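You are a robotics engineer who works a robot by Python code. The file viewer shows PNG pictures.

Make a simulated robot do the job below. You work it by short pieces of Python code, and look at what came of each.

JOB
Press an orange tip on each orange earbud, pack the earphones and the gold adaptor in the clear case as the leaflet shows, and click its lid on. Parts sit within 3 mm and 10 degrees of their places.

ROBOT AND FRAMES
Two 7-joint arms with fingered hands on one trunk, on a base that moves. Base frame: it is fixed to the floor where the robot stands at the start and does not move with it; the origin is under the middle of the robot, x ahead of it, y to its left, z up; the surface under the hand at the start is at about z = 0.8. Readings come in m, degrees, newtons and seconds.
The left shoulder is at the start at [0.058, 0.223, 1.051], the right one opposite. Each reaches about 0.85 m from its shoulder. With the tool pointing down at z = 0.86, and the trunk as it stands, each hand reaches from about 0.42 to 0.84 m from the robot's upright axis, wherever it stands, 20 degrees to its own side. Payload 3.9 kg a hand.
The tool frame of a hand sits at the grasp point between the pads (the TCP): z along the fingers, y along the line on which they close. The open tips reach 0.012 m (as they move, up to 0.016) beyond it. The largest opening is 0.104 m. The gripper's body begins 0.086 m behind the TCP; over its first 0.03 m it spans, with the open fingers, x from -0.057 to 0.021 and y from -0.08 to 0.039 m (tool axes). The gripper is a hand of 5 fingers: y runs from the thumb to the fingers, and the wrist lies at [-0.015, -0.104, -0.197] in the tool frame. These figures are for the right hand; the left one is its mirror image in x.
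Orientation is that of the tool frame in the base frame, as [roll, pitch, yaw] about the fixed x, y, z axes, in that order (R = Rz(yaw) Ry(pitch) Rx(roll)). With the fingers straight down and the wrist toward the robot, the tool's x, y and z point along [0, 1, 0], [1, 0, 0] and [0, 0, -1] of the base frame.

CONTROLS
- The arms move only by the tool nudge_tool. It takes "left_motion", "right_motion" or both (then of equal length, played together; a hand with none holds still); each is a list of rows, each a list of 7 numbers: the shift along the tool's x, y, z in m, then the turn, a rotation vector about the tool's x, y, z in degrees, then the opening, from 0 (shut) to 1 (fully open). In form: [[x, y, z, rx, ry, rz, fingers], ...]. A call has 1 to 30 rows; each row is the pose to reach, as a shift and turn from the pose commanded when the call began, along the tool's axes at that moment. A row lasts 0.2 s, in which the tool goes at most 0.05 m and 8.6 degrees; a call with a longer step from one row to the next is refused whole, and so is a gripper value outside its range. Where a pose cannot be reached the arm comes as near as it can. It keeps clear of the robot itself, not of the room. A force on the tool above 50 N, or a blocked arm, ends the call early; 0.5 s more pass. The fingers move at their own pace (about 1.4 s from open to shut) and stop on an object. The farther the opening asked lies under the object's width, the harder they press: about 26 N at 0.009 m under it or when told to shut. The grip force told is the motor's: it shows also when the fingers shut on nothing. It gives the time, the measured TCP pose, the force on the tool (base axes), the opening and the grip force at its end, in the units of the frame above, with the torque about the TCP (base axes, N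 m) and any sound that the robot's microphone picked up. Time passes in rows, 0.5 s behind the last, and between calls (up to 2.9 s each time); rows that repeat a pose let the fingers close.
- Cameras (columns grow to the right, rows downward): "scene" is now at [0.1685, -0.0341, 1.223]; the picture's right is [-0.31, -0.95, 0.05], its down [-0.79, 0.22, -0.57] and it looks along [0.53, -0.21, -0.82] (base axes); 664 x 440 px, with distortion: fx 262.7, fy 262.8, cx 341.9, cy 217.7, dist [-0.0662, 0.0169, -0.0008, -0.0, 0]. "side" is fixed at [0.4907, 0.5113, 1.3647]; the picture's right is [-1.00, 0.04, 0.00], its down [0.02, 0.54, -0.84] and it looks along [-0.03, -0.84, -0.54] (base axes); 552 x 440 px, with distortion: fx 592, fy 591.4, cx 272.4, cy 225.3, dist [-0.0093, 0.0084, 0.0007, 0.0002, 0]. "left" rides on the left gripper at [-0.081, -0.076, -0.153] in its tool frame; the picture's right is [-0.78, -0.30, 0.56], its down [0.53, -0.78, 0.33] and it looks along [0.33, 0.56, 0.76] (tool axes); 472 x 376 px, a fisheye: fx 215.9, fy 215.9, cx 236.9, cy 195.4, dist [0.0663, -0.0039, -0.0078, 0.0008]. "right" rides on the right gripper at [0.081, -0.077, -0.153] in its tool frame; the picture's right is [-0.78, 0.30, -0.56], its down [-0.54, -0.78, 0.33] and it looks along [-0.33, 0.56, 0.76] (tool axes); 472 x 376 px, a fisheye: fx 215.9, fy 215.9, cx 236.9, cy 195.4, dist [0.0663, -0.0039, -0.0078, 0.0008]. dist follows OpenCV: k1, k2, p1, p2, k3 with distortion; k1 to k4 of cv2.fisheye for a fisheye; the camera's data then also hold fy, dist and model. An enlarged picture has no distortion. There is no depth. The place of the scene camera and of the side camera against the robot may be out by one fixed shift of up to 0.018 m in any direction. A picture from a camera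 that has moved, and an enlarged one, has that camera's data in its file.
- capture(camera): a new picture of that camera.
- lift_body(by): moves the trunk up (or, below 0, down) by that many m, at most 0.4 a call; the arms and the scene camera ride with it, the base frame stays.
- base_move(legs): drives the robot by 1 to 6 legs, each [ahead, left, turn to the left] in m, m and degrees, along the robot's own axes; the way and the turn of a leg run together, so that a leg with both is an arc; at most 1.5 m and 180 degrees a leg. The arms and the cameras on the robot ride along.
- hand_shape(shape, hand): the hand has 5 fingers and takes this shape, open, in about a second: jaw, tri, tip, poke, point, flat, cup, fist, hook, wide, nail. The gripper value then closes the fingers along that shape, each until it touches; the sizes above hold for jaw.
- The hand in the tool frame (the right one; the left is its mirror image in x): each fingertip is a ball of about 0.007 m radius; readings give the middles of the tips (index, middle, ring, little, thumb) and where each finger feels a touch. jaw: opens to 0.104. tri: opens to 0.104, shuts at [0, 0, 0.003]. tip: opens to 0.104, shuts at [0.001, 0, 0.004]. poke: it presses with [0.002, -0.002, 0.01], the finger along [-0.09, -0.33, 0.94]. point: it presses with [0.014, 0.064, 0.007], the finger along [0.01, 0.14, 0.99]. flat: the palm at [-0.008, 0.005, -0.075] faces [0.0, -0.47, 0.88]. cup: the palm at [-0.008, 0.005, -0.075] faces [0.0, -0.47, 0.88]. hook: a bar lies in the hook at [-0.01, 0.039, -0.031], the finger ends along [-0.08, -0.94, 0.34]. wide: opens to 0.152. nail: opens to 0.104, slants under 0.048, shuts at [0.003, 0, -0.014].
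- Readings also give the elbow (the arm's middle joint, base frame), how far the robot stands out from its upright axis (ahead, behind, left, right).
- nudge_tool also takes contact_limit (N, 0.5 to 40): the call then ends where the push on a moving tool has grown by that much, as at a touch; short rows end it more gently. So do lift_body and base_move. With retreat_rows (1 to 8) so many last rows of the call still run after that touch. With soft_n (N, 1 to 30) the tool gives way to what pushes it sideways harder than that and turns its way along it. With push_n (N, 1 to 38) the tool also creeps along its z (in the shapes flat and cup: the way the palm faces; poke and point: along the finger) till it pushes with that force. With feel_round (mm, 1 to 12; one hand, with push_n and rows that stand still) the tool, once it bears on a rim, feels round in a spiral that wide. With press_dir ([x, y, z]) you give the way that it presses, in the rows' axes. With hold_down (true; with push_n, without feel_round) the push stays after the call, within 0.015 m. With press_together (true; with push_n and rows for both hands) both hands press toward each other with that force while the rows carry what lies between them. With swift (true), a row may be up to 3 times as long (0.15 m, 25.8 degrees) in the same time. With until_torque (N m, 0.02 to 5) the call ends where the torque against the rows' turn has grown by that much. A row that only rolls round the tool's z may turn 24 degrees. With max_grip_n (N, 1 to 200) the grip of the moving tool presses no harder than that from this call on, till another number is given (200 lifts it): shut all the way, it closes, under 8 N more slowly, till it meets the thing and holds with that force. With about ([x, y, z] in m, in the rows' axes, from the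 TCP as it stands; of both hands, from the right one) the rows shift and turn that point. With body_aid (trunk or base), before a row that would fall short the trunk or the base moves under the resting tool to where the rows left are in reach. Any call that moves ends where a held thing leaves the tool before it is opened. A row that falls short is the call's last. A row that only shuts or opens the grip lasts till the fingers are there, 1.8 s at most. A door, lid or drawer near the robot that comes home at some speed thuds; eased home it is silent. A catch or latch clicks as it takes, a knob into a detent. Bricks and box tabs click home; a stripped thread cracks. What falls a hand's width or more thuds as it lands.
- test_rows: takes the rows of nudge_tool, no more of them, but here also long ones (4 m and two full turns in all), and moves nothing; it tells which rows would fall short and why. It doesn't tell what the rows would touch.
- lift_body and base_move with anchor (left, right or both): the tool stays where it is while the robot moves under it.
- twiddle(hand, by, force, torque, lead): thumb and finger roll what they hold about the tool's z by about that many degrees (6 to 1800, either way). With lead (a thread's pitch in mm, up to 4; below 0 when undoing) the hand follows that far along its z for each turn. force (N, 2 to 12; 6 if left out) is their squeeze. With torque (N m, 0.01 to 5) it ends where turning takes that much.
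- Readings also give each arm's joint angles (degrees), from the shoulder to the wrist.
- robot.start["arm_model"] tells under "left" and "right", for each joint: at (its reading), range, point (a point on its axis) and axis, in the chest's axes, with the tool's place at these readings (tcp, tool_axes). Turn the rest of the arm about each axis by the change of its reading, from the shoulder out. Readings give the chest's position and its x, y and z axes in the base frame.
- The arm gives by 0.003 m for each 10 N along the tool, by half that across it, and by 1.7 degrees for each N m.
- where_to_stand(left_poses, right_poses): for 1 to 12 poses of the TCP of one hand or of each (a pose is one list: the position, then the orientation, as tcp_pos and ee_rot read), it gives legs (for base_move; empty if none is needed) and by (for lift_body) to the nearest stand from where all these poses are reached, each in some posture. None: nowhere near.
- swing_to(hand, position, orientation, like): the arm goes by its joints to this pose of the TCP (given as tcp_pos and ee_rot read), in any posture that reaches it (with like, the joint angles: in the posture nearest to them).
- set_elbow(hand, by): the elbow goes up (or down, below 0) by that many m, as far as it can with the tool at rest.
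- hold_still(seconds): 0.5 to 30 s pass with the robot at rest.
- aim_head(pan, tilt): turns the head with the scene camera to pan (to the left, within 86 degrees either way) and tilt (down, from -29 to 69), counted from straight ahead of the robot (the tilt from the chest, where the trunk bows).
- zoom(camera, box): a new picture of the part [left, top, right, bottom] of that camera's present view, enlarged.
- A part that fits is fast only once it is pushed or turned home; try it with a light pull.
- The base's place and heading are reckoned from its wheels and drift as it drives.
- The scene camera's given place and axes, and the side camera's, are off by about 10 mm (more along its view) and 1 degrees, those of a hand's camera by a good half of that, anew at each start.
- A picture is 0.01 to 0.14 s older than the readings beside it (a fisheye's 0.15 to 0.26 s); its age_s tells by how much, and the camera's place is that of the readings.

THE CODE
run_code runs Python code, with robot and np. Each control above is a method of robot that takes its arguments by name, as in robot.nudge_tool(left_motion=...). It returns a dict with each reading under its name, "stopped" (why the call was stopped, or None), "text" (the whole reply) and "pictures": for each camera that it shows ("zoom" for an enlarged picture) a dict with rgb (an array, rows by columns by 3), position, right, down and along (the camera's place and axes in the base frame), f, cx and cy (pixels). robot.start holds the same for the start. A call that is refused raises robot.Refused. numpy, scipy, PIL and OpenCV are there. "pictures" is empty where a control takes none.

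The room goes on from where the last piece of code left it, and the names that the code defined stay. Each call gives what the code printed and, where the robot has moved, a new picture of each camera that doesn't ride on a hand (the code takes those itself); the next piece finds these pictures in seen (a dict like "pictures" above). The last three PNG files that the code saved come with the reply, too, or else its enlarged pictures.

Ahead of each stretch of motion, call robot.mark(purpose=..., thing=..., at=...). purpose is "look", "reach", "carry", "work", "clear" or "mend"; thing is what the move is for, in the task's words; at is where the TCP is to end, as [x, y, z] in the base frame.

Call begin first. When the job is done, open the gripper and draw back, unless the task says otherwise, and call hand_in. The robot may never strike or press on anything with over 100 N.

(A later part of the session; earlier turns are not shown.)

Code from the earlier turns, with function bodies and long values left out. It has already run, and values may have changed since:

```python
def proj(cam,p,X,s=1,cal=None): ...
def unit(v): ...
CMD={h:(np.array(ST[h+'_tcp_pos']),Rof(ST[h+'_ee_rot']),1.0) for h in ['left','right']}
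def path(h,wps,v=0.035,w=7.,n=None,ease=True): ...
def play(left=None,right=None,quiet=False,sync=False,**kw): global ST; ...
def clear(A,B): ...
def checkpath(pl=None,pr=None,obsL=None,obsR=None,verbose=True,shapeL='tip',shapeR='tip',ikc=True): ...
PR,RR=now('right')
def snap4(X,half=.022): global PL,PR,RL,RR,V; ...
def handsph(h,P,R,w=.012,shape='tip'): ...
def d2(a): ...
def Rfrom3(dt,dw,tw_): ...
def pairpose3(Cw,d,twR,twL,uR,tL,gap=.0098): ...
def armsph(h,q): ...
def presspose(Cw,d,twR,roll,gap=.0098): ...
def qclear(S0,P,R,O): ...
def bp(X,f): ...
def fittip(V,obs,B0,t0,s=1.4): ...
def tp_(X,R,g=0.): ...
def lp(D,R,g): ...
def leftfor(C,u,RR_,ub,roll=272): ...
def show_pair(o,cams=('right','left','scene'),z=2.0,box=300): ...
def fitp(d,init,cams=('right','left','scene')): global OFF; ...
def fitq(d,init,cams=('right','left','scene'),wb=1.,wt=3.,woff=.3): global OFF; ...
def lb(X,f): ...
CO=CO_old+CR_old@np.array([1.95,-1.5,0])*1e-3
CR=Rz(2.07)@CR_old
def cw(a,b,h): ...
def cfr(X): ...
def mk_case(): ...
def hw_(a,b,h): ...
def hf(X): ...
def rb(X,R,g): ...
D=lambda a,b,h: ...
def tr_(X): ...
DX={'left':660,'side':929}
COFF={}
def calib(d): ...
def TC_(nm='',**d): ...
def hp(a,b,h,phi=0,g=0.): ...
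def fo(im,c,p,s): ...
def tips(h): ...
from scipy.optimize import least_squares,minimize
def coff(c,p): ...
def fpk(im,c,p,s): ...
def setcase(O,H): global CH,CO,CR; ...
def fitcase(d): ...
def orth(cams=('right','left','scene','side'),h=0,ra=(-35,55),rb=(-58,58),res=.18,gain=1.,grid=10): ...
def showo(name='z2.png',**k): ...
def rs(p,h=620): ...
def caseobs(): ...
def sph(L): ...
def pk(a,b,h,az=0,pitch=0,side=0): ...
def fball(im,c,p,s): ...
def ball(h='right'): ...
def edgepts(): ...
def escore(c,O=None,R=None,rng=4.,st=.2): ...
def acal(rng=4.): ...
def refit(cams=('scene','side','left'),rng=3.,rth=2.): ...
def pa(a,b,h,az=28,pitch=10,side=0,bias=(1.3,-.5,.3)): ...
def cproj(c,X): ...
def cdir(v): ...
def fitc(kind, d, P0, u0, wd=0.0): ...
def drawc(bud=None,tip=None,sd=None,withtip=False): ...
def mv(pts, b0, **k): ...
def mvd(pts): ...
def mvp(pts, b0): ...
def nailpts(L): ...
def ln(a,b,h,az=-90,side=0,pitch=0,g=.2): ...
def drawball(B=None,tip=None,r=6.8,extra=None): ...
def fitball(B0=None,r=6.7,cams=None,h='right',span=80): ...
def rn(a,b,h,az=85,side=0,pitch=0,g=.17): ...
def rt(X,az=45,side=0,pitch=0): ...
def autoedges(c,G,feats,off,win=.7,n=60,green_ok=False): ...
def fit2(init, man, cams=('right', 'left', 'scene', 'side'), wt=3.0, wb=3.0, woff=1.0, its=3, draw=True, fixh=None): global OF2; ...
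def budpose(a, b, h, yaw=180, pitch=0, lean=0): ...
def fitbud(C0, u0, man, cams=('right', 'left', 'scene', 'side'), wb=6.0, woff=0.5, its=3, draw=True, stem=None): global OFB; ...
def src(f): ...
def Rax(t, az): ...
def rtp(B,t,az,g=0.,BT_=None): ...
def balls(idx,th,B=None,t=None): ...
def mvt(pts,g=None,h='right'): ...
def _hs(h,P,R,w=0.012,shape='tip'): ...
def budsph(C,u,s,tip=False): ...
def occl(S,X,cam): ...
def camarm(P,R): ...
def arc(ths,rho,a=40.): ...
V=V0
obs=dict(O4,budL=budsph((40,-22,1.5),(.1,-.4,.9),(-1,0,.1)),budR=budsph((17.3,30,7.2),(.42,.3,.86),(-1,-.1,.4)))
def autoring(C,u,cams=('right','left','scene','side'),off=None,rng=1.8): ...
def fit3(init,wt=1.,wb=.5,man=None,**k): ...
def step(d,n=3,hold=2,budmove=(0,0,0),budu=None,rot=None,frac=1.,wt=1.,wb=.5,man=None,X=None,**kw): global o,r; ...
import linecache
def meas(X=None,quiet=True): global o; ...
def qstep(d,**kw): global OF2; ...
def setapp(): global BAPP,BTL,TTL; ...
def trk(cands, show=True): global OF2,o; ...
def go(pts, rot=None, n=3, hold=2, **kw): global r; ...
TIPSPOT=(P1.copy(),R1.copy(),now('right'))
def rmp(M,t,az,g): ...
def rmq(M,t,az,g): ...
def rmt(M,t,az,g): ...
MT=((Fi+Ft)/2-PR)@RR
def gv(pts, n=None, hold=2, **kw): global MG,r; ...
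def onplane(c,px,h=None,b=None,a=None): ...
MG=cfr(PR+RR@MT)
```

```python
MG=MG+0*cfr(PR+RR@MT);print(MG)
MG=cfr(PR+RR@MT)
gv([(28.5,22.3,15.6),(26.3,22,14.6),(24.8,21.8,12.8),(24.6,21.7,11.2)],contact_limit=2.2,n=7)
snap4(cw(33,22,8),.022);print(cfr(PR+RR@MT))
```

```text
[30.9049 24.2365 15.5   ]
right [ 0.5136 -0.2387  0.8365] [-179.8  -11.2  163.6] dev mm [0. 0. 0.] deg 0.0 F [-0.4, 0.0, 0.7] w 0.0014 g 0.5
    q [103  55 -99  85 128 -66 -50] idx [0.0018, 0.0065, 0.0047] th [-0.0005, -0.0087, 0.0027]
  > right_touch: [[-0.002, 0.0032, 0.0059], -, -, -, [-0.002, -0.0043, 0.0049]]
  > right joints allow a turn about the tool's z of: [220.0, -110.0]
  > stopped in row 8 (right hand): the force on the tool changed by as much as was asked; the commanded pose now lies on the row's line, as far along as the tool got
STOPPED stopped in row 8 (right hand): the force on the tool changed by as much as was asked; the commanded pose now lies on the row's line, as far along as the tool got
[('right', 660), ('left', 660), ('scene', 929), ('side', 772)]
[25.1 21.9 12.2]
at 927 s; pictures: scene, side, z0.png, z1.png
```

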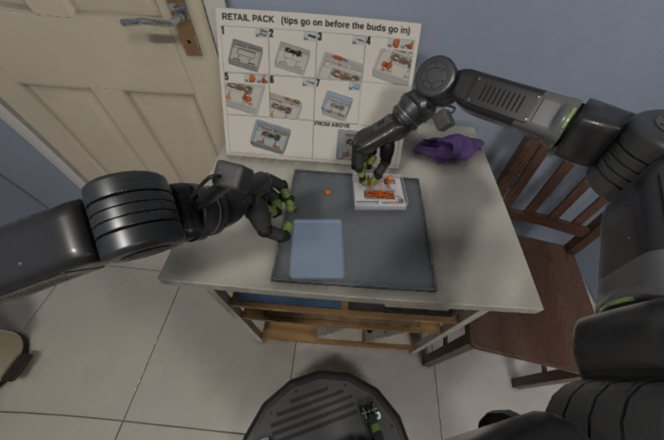

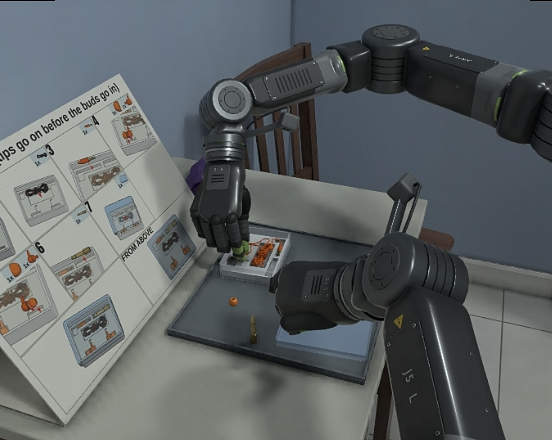

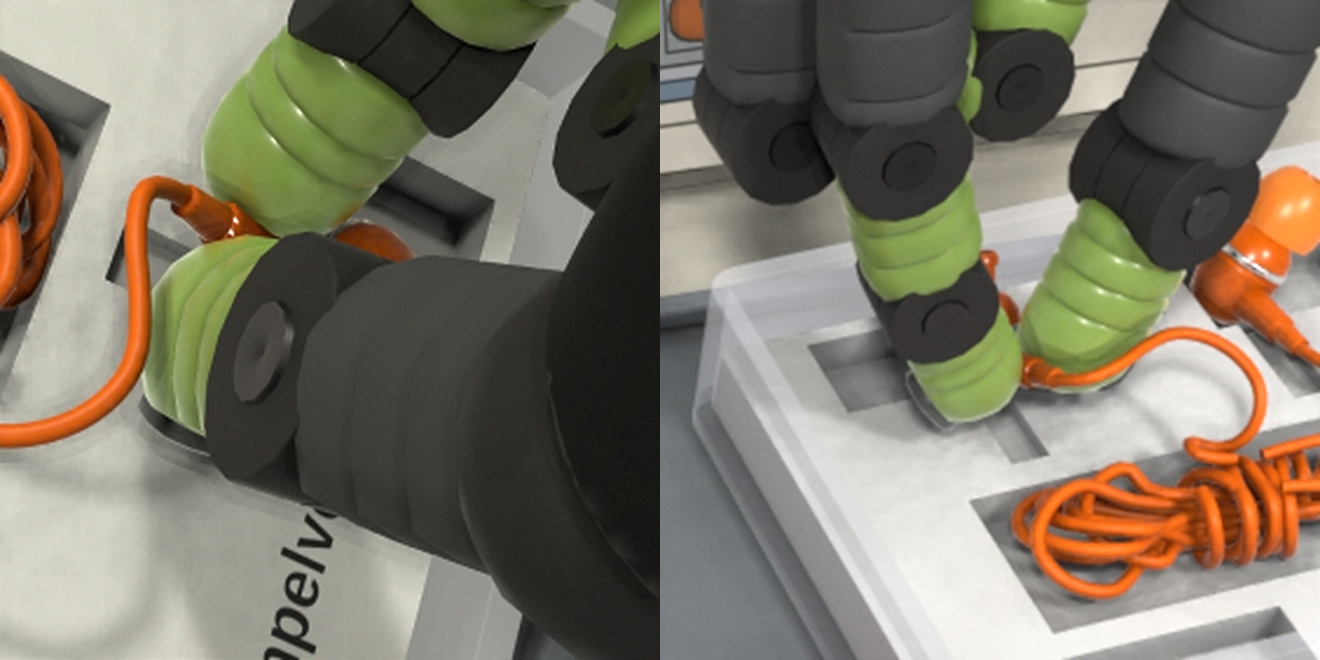

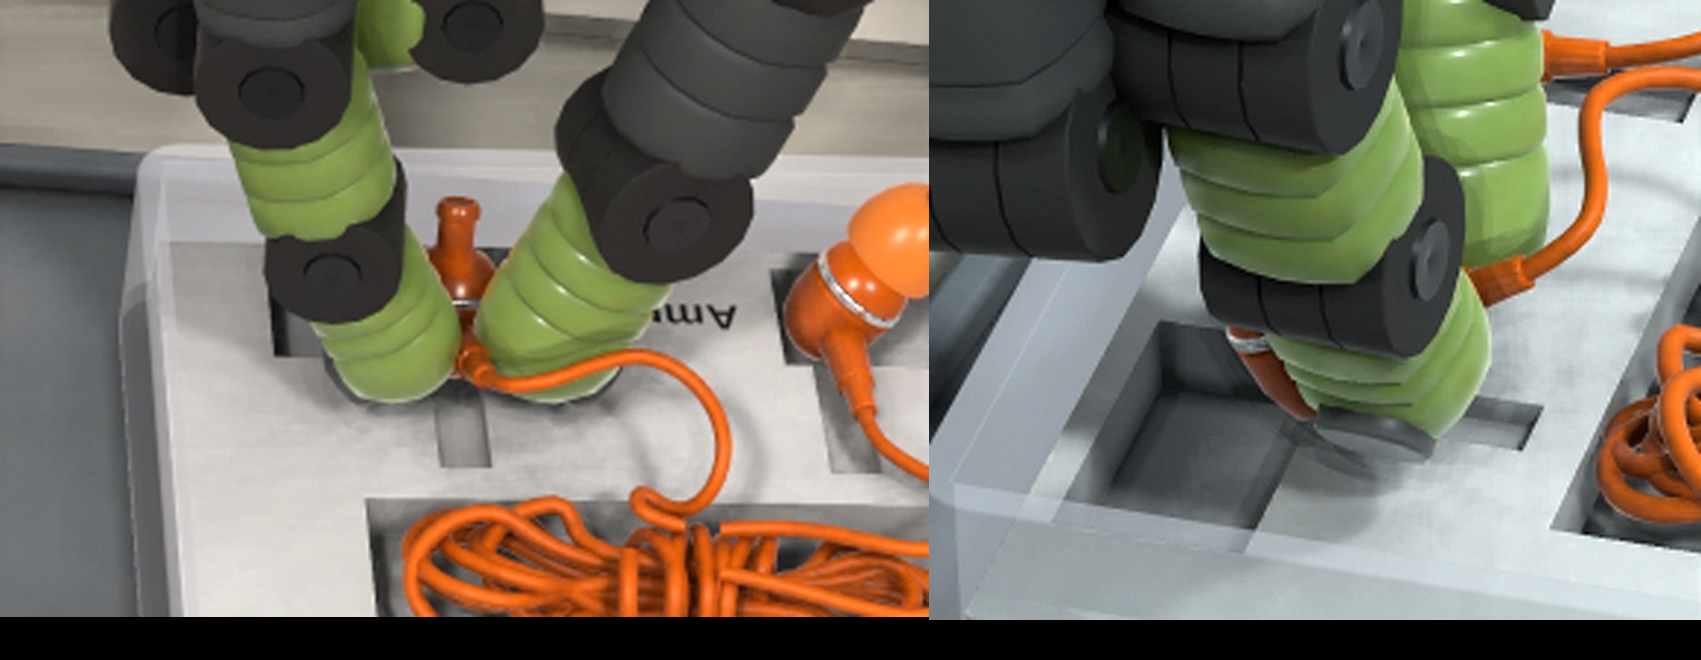

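```python
E=TC_('stem end',right=(185,201),left=(1048,376),scene=(482,372),side=(1524,271))
N=TC_('noz',left=(985,255),scene=(459,201))
MG=cfr(PR+RR@MT)
gv([MG+[1.5,0,.8],MG+[4,0,.8],MG+[6.2,0,0],MG+[6.4,0,-2]],contact_limit=2.2,n=7)
snap4(cw(35,22,8),.022);print(cfr(PR+RR@MT))
```

```text
Traceback (most recent call last):
  File "code667", line 1, in <module>
    E=TC_('stem end',right=(185,201),left=(1048,376),scene=(482,372),side=(1524,271))
  File "code390", line 11, in TC_
    X,e_=tri3(dd);print(nm,cfr(X),e_);return X
         ~~~~^^^^
  File "code244", line 11, in tri
    V_=V_ or V;X0=onplane(list(d)[0],V_[list(d)[0]],list(d.values())[0],0.82,s)
                  ~~~~~~~^^^^^^^^^^^^^^^^^^^^^^^^^^^^^^^^^^^^^^^^^^^^^^^^^^^^^^
  File "code663", line 3, in onplane
    q=(np.array(px,float)-[DX.get(c,0),0])/1.4-COFF.get(c,0)*sc
       ~~~~~~~~^^^^^^^^^^
TypeError: float() argument must be a string or a real number, not 'dict'
at 927 s; pictures: none, as the robot has not moved
```

```python
onpl=onplane
import re,ast
ks=sorted([int(k[4:]) for k in linecache.cache if k.startswith('code') and k[4:].isdigit()])
found=[]
for k in ks:
    s=''.join(linecache.getlines('code%d'%k))
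    if 'def onplane(' in s and k<660:
        for n_ in ast.parse(s).body:
            if isinstance(n_,ast.FunctionDef) and n_.name=='onplane': found.append((k,ast.get_source_segment(s,n_)))
print([f[0] for f in found]);print(found[-1][1]);exec(found[-1][1])
# also make sure no other older helper was overwritten by today's names
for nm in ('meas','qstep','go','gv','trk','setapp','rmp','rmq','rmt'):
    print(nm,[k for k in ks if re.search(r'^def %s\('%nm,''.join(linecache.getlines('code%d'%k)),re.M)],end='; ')
E=TC_('stem end',right=(185,201),left=(1048,376),scene=(482,372),side=(1524,271))
N=TC_('noz',left=(985,255),scene=(459,201))
MG=cfr(PR+RR@MT)
gv([MG+[1.5,0,.8],MG+[4,0,.8],MG+[6.2,0,0],MG+[6.4,0,-2]],contact_limit=2.2,n=7)
snap4(cw(35,22,8),.022);print(cfr(PR+RR@MT))
```

```text
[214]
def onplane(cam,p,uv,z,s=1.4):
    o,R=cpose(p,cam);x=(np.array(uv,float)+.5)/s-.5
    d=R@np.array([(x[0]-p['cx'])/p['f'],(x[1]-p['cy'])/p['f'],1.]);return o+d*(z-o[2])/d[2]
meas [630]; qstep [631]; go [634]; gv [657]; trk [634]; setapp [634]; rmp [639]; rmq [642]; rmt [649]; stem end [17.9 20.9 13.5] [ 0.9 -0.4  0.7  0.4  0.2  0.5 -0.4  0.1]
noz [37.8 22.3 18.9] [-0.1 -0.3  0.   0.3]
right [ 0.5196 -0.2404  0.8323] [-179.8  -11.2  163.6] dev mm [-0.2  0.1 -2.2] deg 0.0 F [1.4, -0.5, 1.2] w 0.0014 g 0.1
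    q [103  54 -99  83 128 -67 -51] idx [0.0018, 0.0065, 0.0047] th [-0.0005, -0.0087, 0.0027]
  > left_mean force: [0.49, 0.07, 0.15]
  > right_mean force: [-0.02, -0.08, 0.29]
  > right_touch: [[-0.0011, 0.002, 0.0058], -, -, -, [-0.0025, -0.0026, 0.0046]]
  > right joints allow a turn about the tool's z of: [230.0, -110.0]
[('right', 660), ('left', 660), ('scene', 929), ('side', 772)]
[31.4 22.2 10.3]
at 929 s; pictures: scene, side, z0.png, z1.png
```

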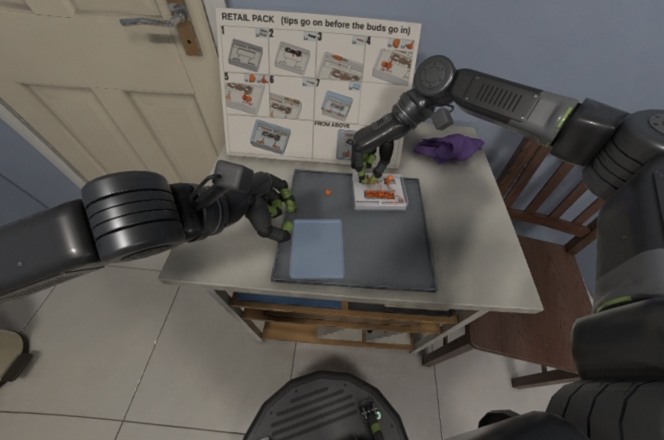

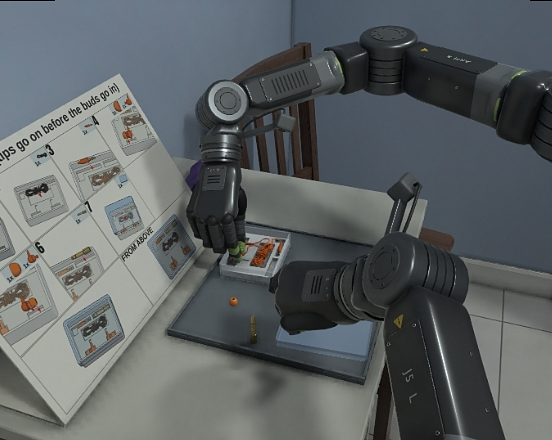

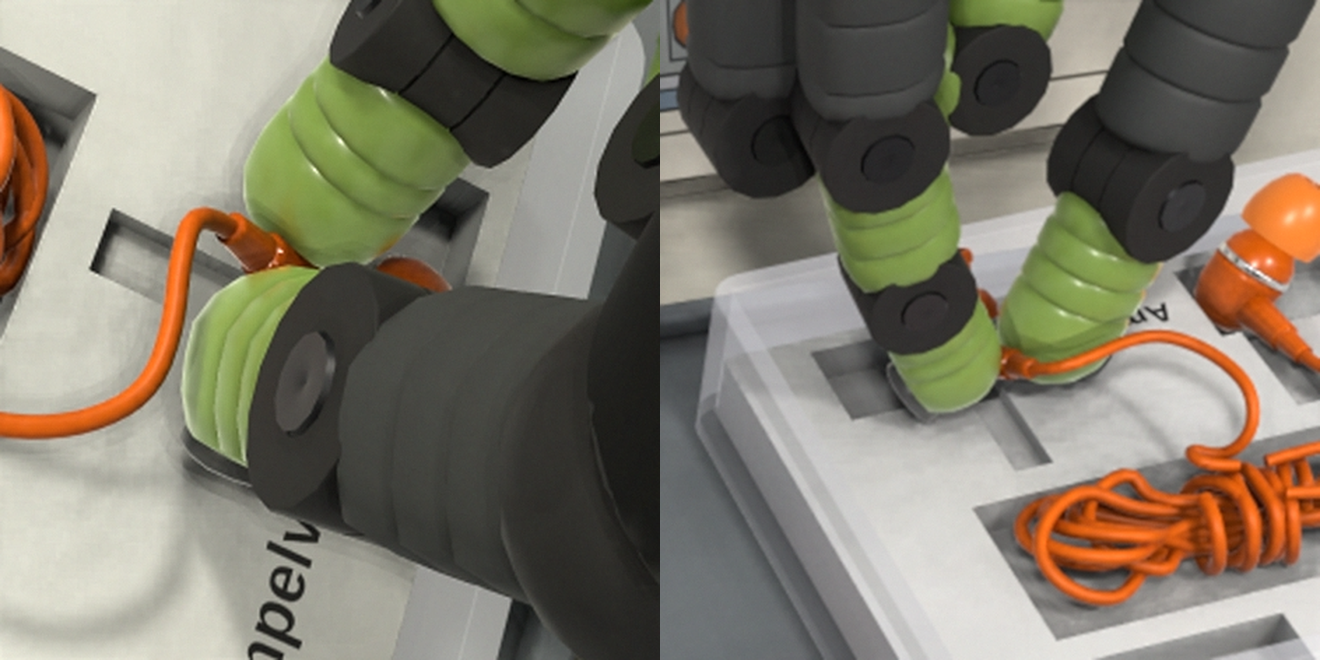

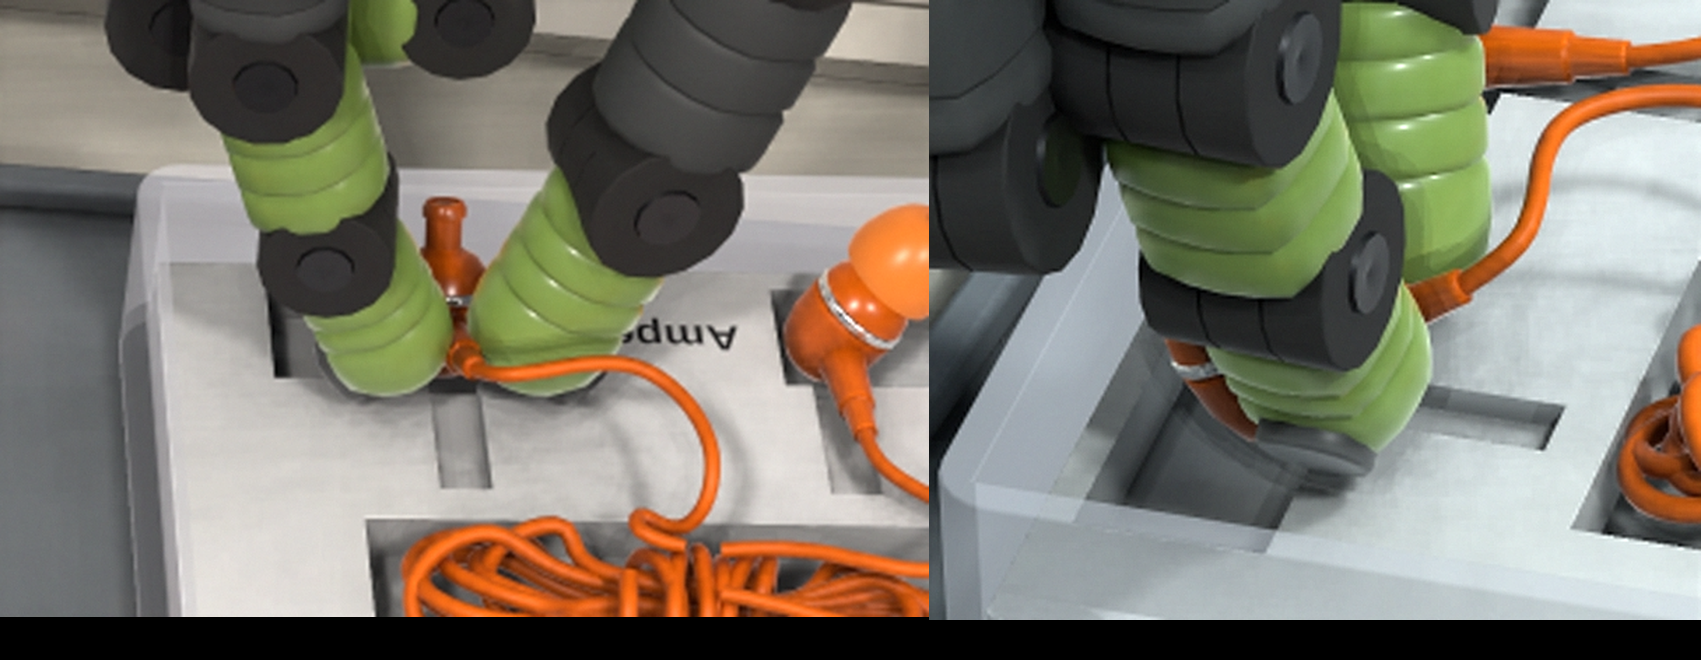

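```python
P0,R0c,g0=CMD['right'];d=lambda *x:P0+CR@np.array(x,float)*1e-3
r=play(right=[(d(.2,-.3,-.7),R0c,g0),(d(.2,-.3,-1),R0c,.06),(d(.2,-.3,-1),R0c,.1),(d(0,-.3,0),R0c,.1),(d(-1.5,-.3,4),R0c,.1),(d(-4,-.5,10),R0c,.1),(d(-5,-.5,14),R0c,.1),(d(-5,-.5,14),R0c,.1),(d(-5,-.5,14),R0c,.1)])
snap4(cw(33,22,8),.022);print(cfr(PR+RR@MT))
```

```text
right [ 0.5147 -0.24    0.8461] [-179.8  -11.2  163.6] dev mm [-0.1 -0.4 -2.4] deg 0.0 F [0.6, 1.2, 0.5] w 0.0119 g 0.1
    q [104  55 -98  84 128 -68 -49] idx [0.0014, 0.0118, 0.0038] th [0.0004, -0.013, 0.0034]
  > left_mean force: [-0.26, 0.07, 0.33]
  > right_mean force: [-0.31, 0.07, 0.45]
  > right joints allow a turn about the tool's z of: [220.0, -110.0]
[('right', 660), ('left', 660), ('scene', 929), ('side', 772)]
[27.5 19.7 23.7]
at 931 s; pictures: scene, side, z0.png, z1.png
```

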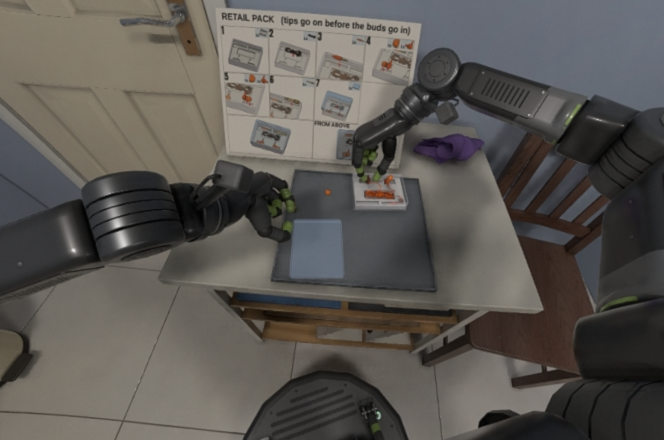

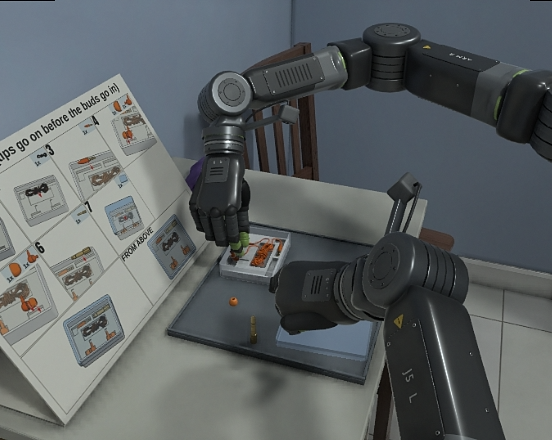

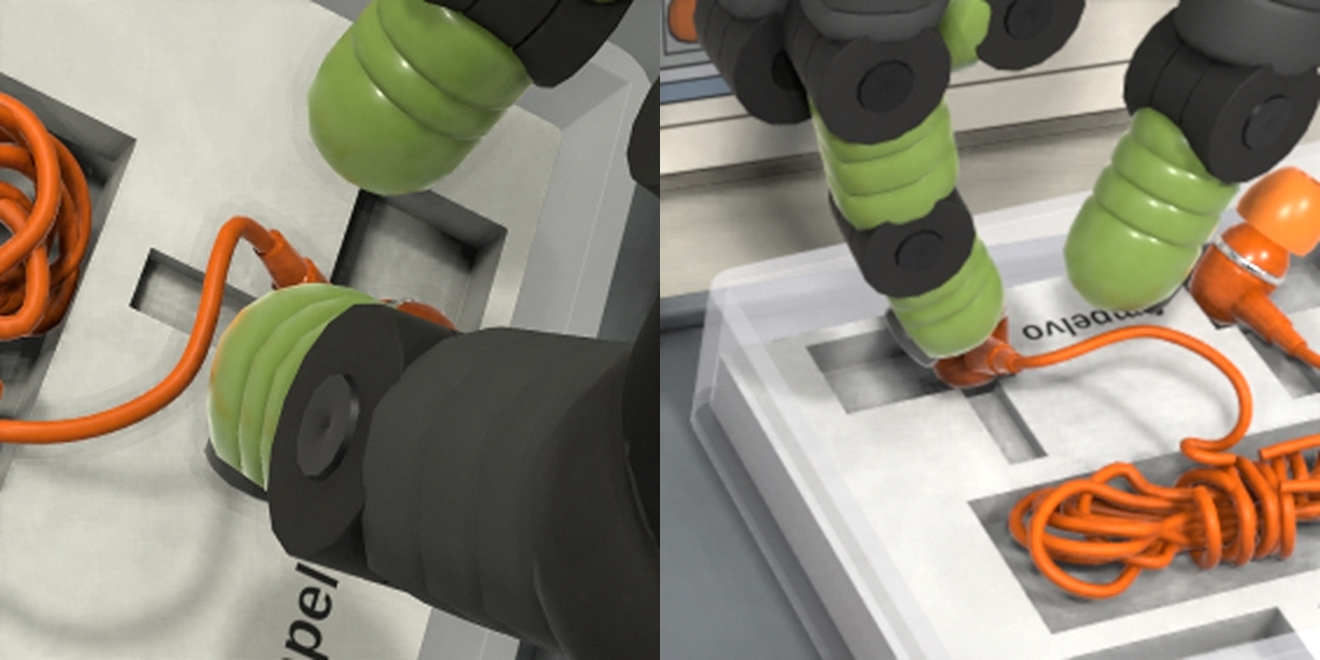

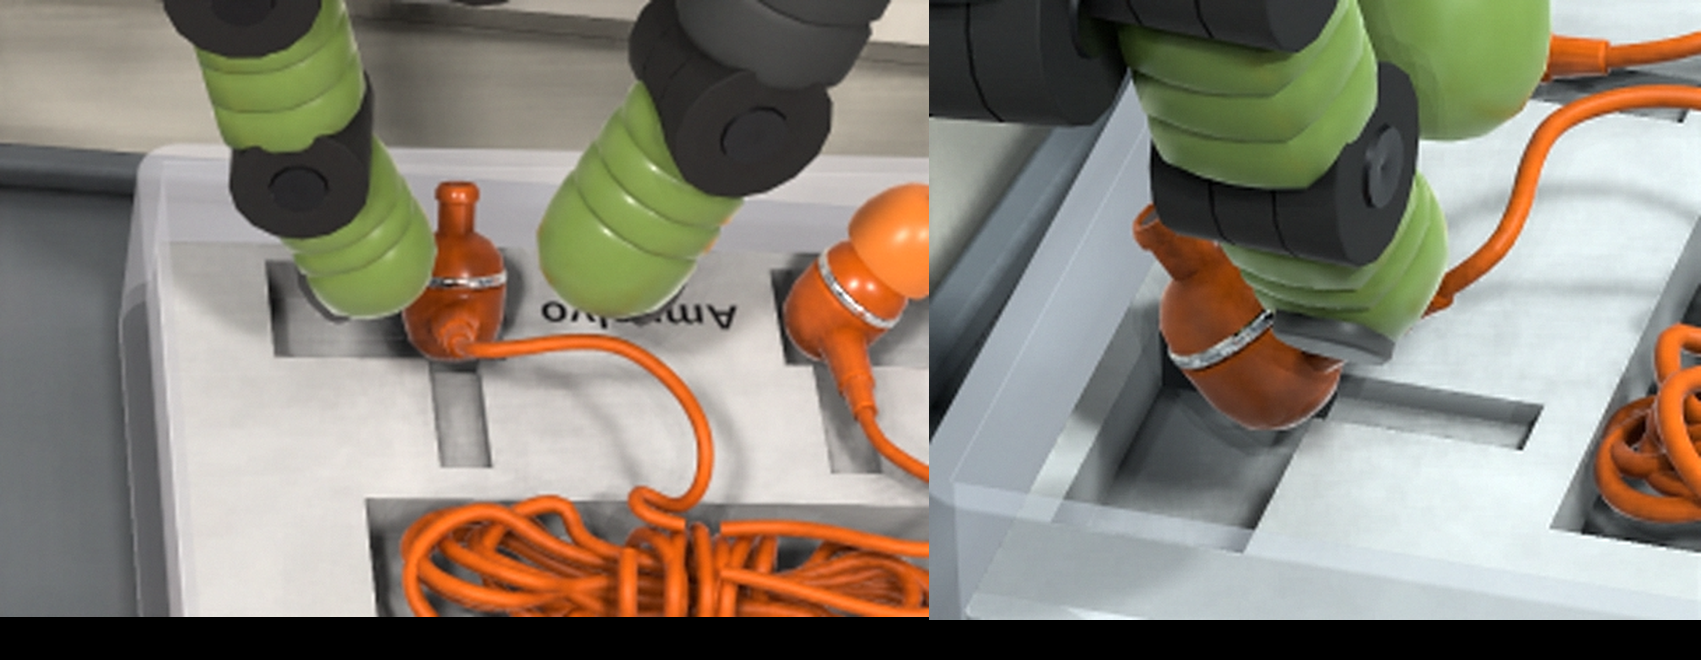

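```python
N=TC_('noz',scene=(458,186),side=(1148,213))
C=TC_('body',scene=(456,300),side=(1251,338));u=unit(N-C);print((u@CR).round(2),np.linalg.norm(N-C))
E=TC_('stem end',right=(265,243),left=(1020,361),scene=(470,347),side=(1447,293))
Fi,Ft=balls(dict(right=(390,112),left=(947,300),scene=(366,250),side=(1355,270)),dict(left=(1130,250),scene=(620,240),side=(1460,50)))
print('middle',cfr((Fi+Ft)/2),'FK',cfr(PR+RR@MT))
```

```text
noz [45.7 20.8 13.8] [-0.  0. -0. -0.]
body [38.4 20.4  3.7] [-0.  0. -0. -0.]
[0.58 0.04 0.81] 0.0124515061360956
stem end [23.9 21.5 11.4] [-0.1 -0.3  0.5  0.3 -0.2  0.2 -0.8 -0.3]
idx [27.7 32.7 21. ] [ 0.2 -0.8  0.2  0.6  0.6  0.8 -1.3 -0.7]
th [26.8  7.6 23.8] [ 0.4  0.4 -0.7  0.9 -0.8 -1.1]
in tool idx [-1.3 10.8  5.5] th [ -0.  -14.3   3. ] span 25.2
middle [27.2 20.1 22.4] FK [27.5 19.7 23.7]
at 931 s; pictures: none, as the robot has not moved
```

```python
P0,R0c,g0=CMD['right'];M0=cfr((Fi+Ft)/2)+[0,-1.4,0];d=lambda *x:P0+CR@(np.array(x,float)-M0)*1e-3
pl=[(d(26.5,21,24),R0c,.05),(d(26.5,21.8,24),R0c,0),(d(26.5,22,23),R0c,0)]+[(d(*x),R0c,0) for x in ((26.6,22,20),(27,22,17),(27.5,22,14.5),(28,22,12.5),(28.5,22,11),(28.8,22,9.8),(28.8,22,9.),(28.8,22,9.))]
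r=play(right=pl,contact_limit=2.5,max_grip_n=2)
snap4(cw(33,22,8),.022);print(cfr(PR+RR@MT))
```

```text
right [ 0.5161 -0.2368  0.8328] [-179.7  -11.4  163.6] dev mm [-1.2  0.  -2.3] deg 0.2 F [0.3, 0.0, 0.8] w 0.0001 g 2.4
    q [102  55 -98  84 127 -67 -50] idx [0.002, 0.0035, 0.0033] th [0.0006, -0.0065, 0.0028]
  > right joints allow a turn about the tool's z of: [220.0, -110.0]
[('right', 660), ('left', 660), ('scene', 929), ('side', 772)]
[27.9 26.3 11.8]
at 935 s; pictures: scene, side, z0.png, z1.png
```

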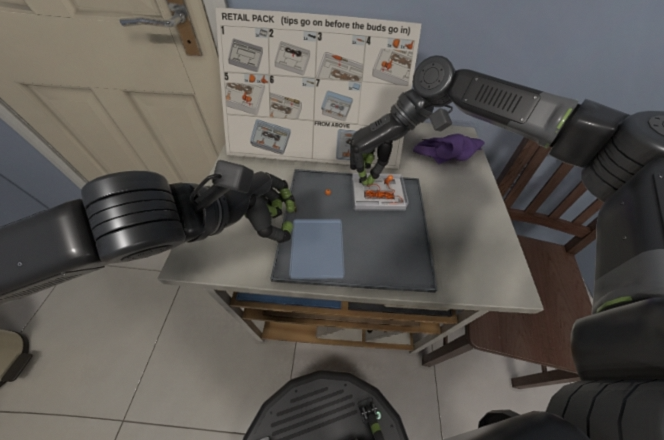

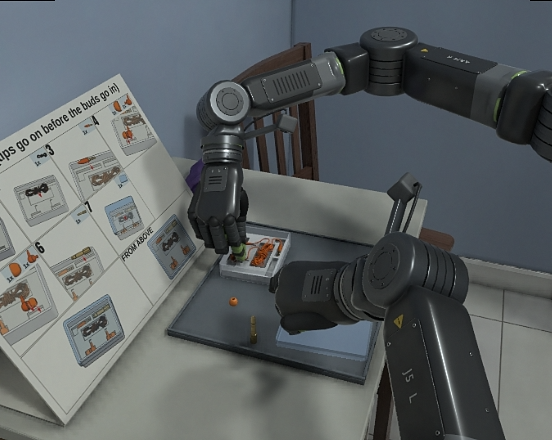

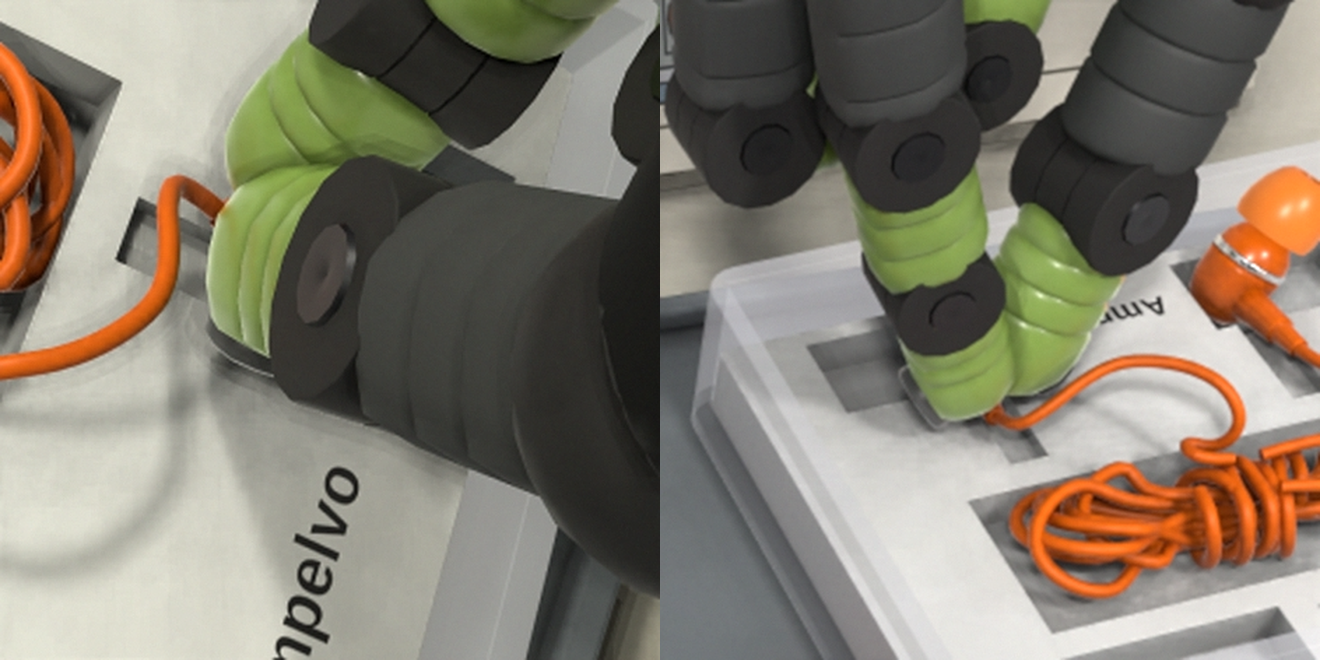

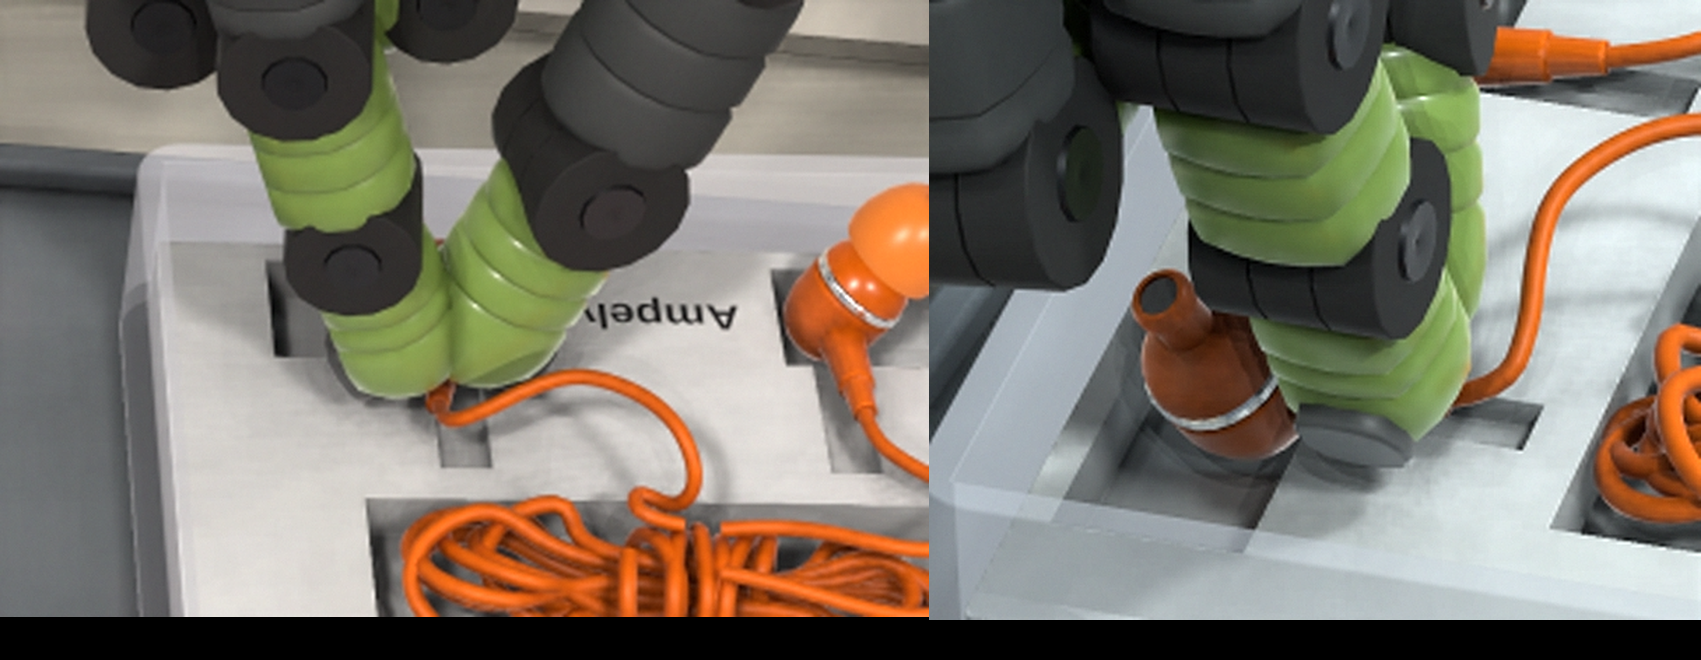

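```python
Fi,Ft=balls(dict(left=(955,365),scene=(392,335),side=(1375,385)),dict(left=(1037,343),scene=(492,322)))
E=TC_('stem end',right=(215,212),left=(990,416),scene=(438,405))
pr=path('right',mvd([(-.5,-1.5,-.5),(-1,-2.4,-1.3),(-1,-2.4,-2.6)]),n=5,ease=False)
r=play(right=pr+[pr[-1]]*2,contact_limit=2.0)
snap4(cw(33,22,8),.022);print(cfr(PR+RR@MT))
```

```text
idx [26.8 29.7  9.7] [ 0.1  0.9 -0.4  0.4 -0.7 -1.3]
th [26.  19.1 12.8] [-0.1 -0.3  0.   0.4]
in tool idx [-0.   1.3  5.2] th [ 1.4 -9.4  2.3] span 11.1
stem end [22.9 24.5  3.6] [ 0.4  0.1  0.6  0.1 -0.6  0.1]
right [ 0.5162 -0.2379  0.8312] [-179.6  -11.2  163.6] dev mm [ 0.6  1.  -1.3] deg 0.2 F [-0.6, -0.5, 1.8] w 0.0001 g 2.2
    q [102  55 -98  84 127 -67 -50] idx [0.002, 0.0035, 0.0033] th [0.0006, -0.0065, 0.0028]
  > left_mean force: [-0.24, 0.4, 0.04]
  > right_mean force: [-0.12, -0.03, 0.96]
  > right joints allow a turn about the tool's z of: [220.0, -110.0]
[('right', 660), ('left', 660), ('scene', 929), ('side', 772)]
[27.6 23.5  9.3]
at 936 s; pictures: scene, side, z0.png, z1.png
```

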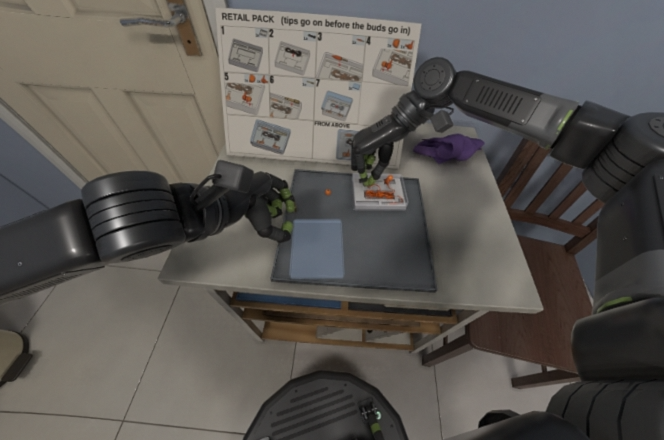

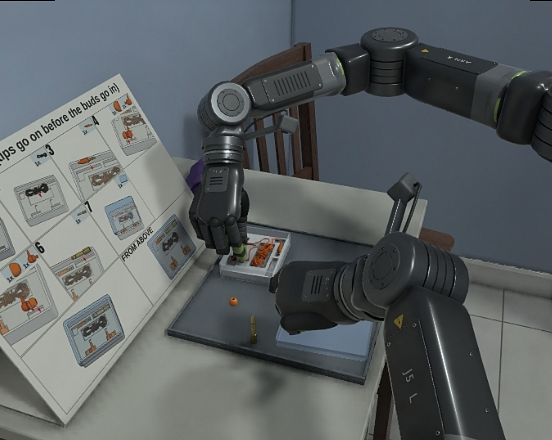

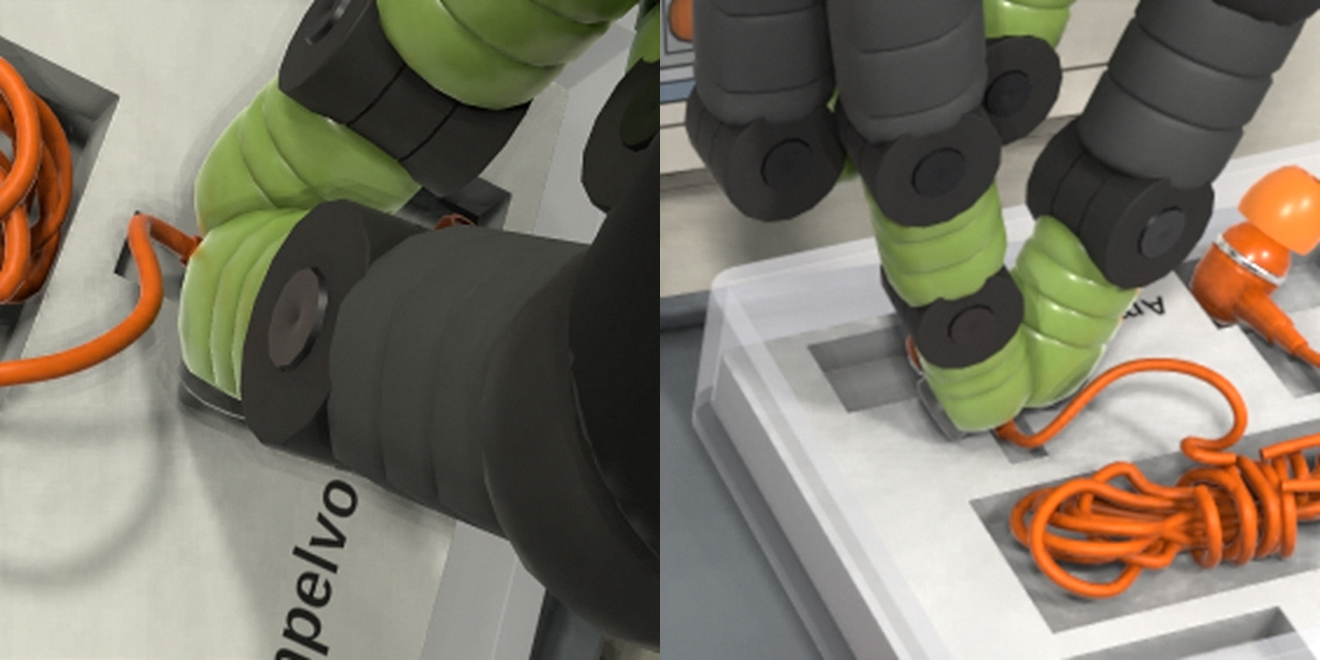

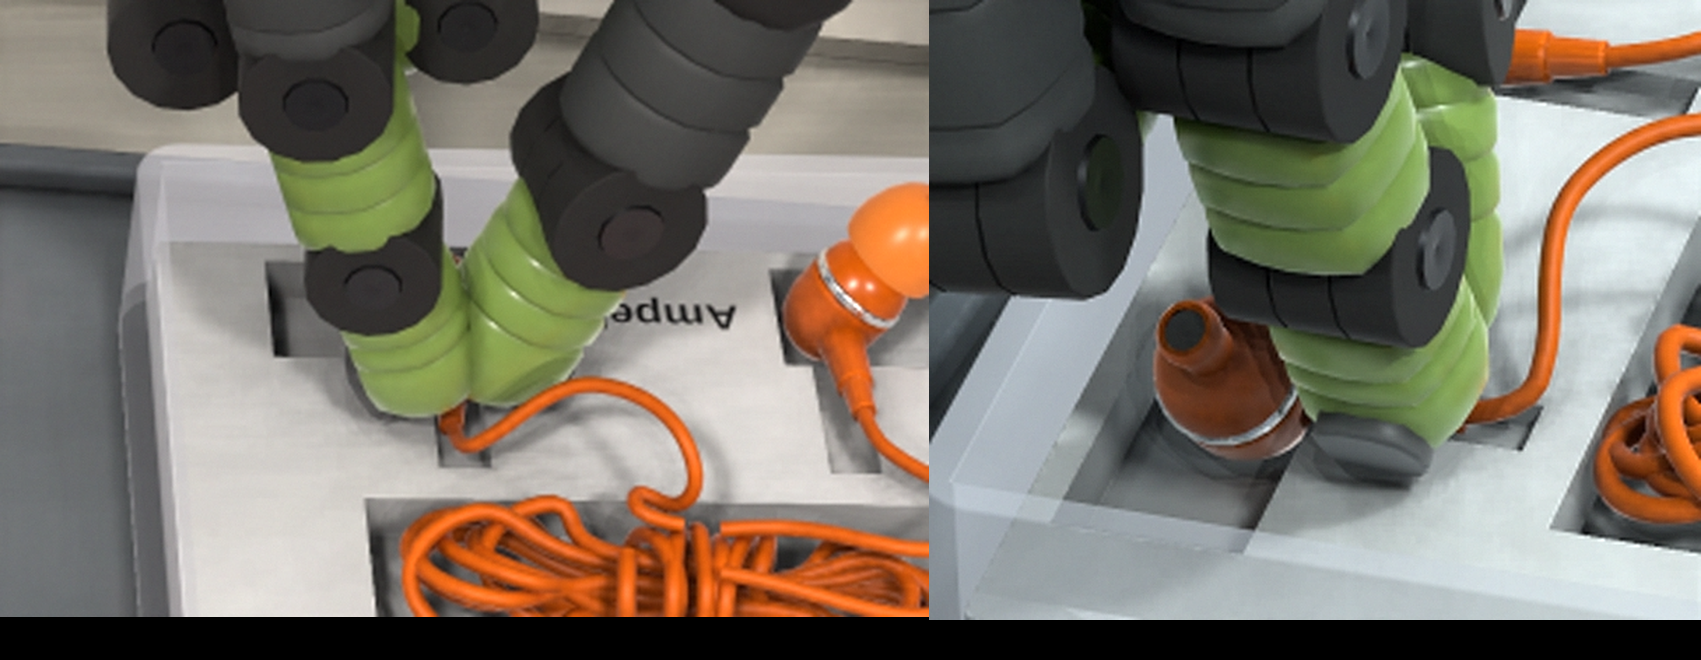

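```python
BT=np.array([.003,-.004,-.0078]);tp=(0,-.07,1)
e=rtp((16,95,32),tp,90,0.)
pr=path('right',mvd([(0,0,2),(-.5,0,8),(-1,1,20)])+[rtp((22,60,42),(.1,-.03,1),90,0.),e],v=.012,w=6)
checkpath(None,pr,None,dict(obs),shapeL='nail',shapeR='tip')
S=handsph('right',e[0],e[1],.104,'tip');print({k:round(float(clear(S,x)[0]),1) for k,x in obs.items()})
robot.mark(purpose='reach',thing='second orange tip on the tray',at=TIPSPOT[0].round(4).tolist())
r=play(right=pr)
snap4(cw(38,24,6),.022)
```

```text
10 rows {'r-case': (10.8, 5), 'r-lid': (82.9, 9), 'r-leaf': (40.4, 0), 'r-adap': (64.6, 9), 'r-budL': (17.0, 0), 'r-budR': (15.3, 0), 'r-low': (20.4, 0), 'r-ikerr': (-0.0, 9), 'r-margin': (37.3, 2), 'r-tab': (118.0, 9), 'hands': (78.6, 9)} {'left': [82, 33, -74, 126, 51, -65, 90], 'right': [79, 50, -63, 95, 101, -67, -36]}
{'case': 6.7, 'lid': 82.9, 'leaf': 68.9, 'adap': 43.7, 'budL': 31.4, 'budR': 31.2}
right [ 0.527  -0.1639  0.8438] [175.9  -0.1 164.2] dev mm [-0.7  0.6 -0.9] deg 0.2 F [-0.4, -0.6, 0.7] w 0.0001 g 2.4
    q [104  52 -99  96 119 -50 -42] idx [0.002, 0.0035, 0.0033] th [0.0006, -0.0065, 0.0028]
  > right joints allow a turn about the tool's z of: [190.0, -140.0]
[('right', 660), ('left', 660), ('scene', 929), ('side', 772)]
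at 939 s; pictures: scene, side, z0.png, z1.png
```

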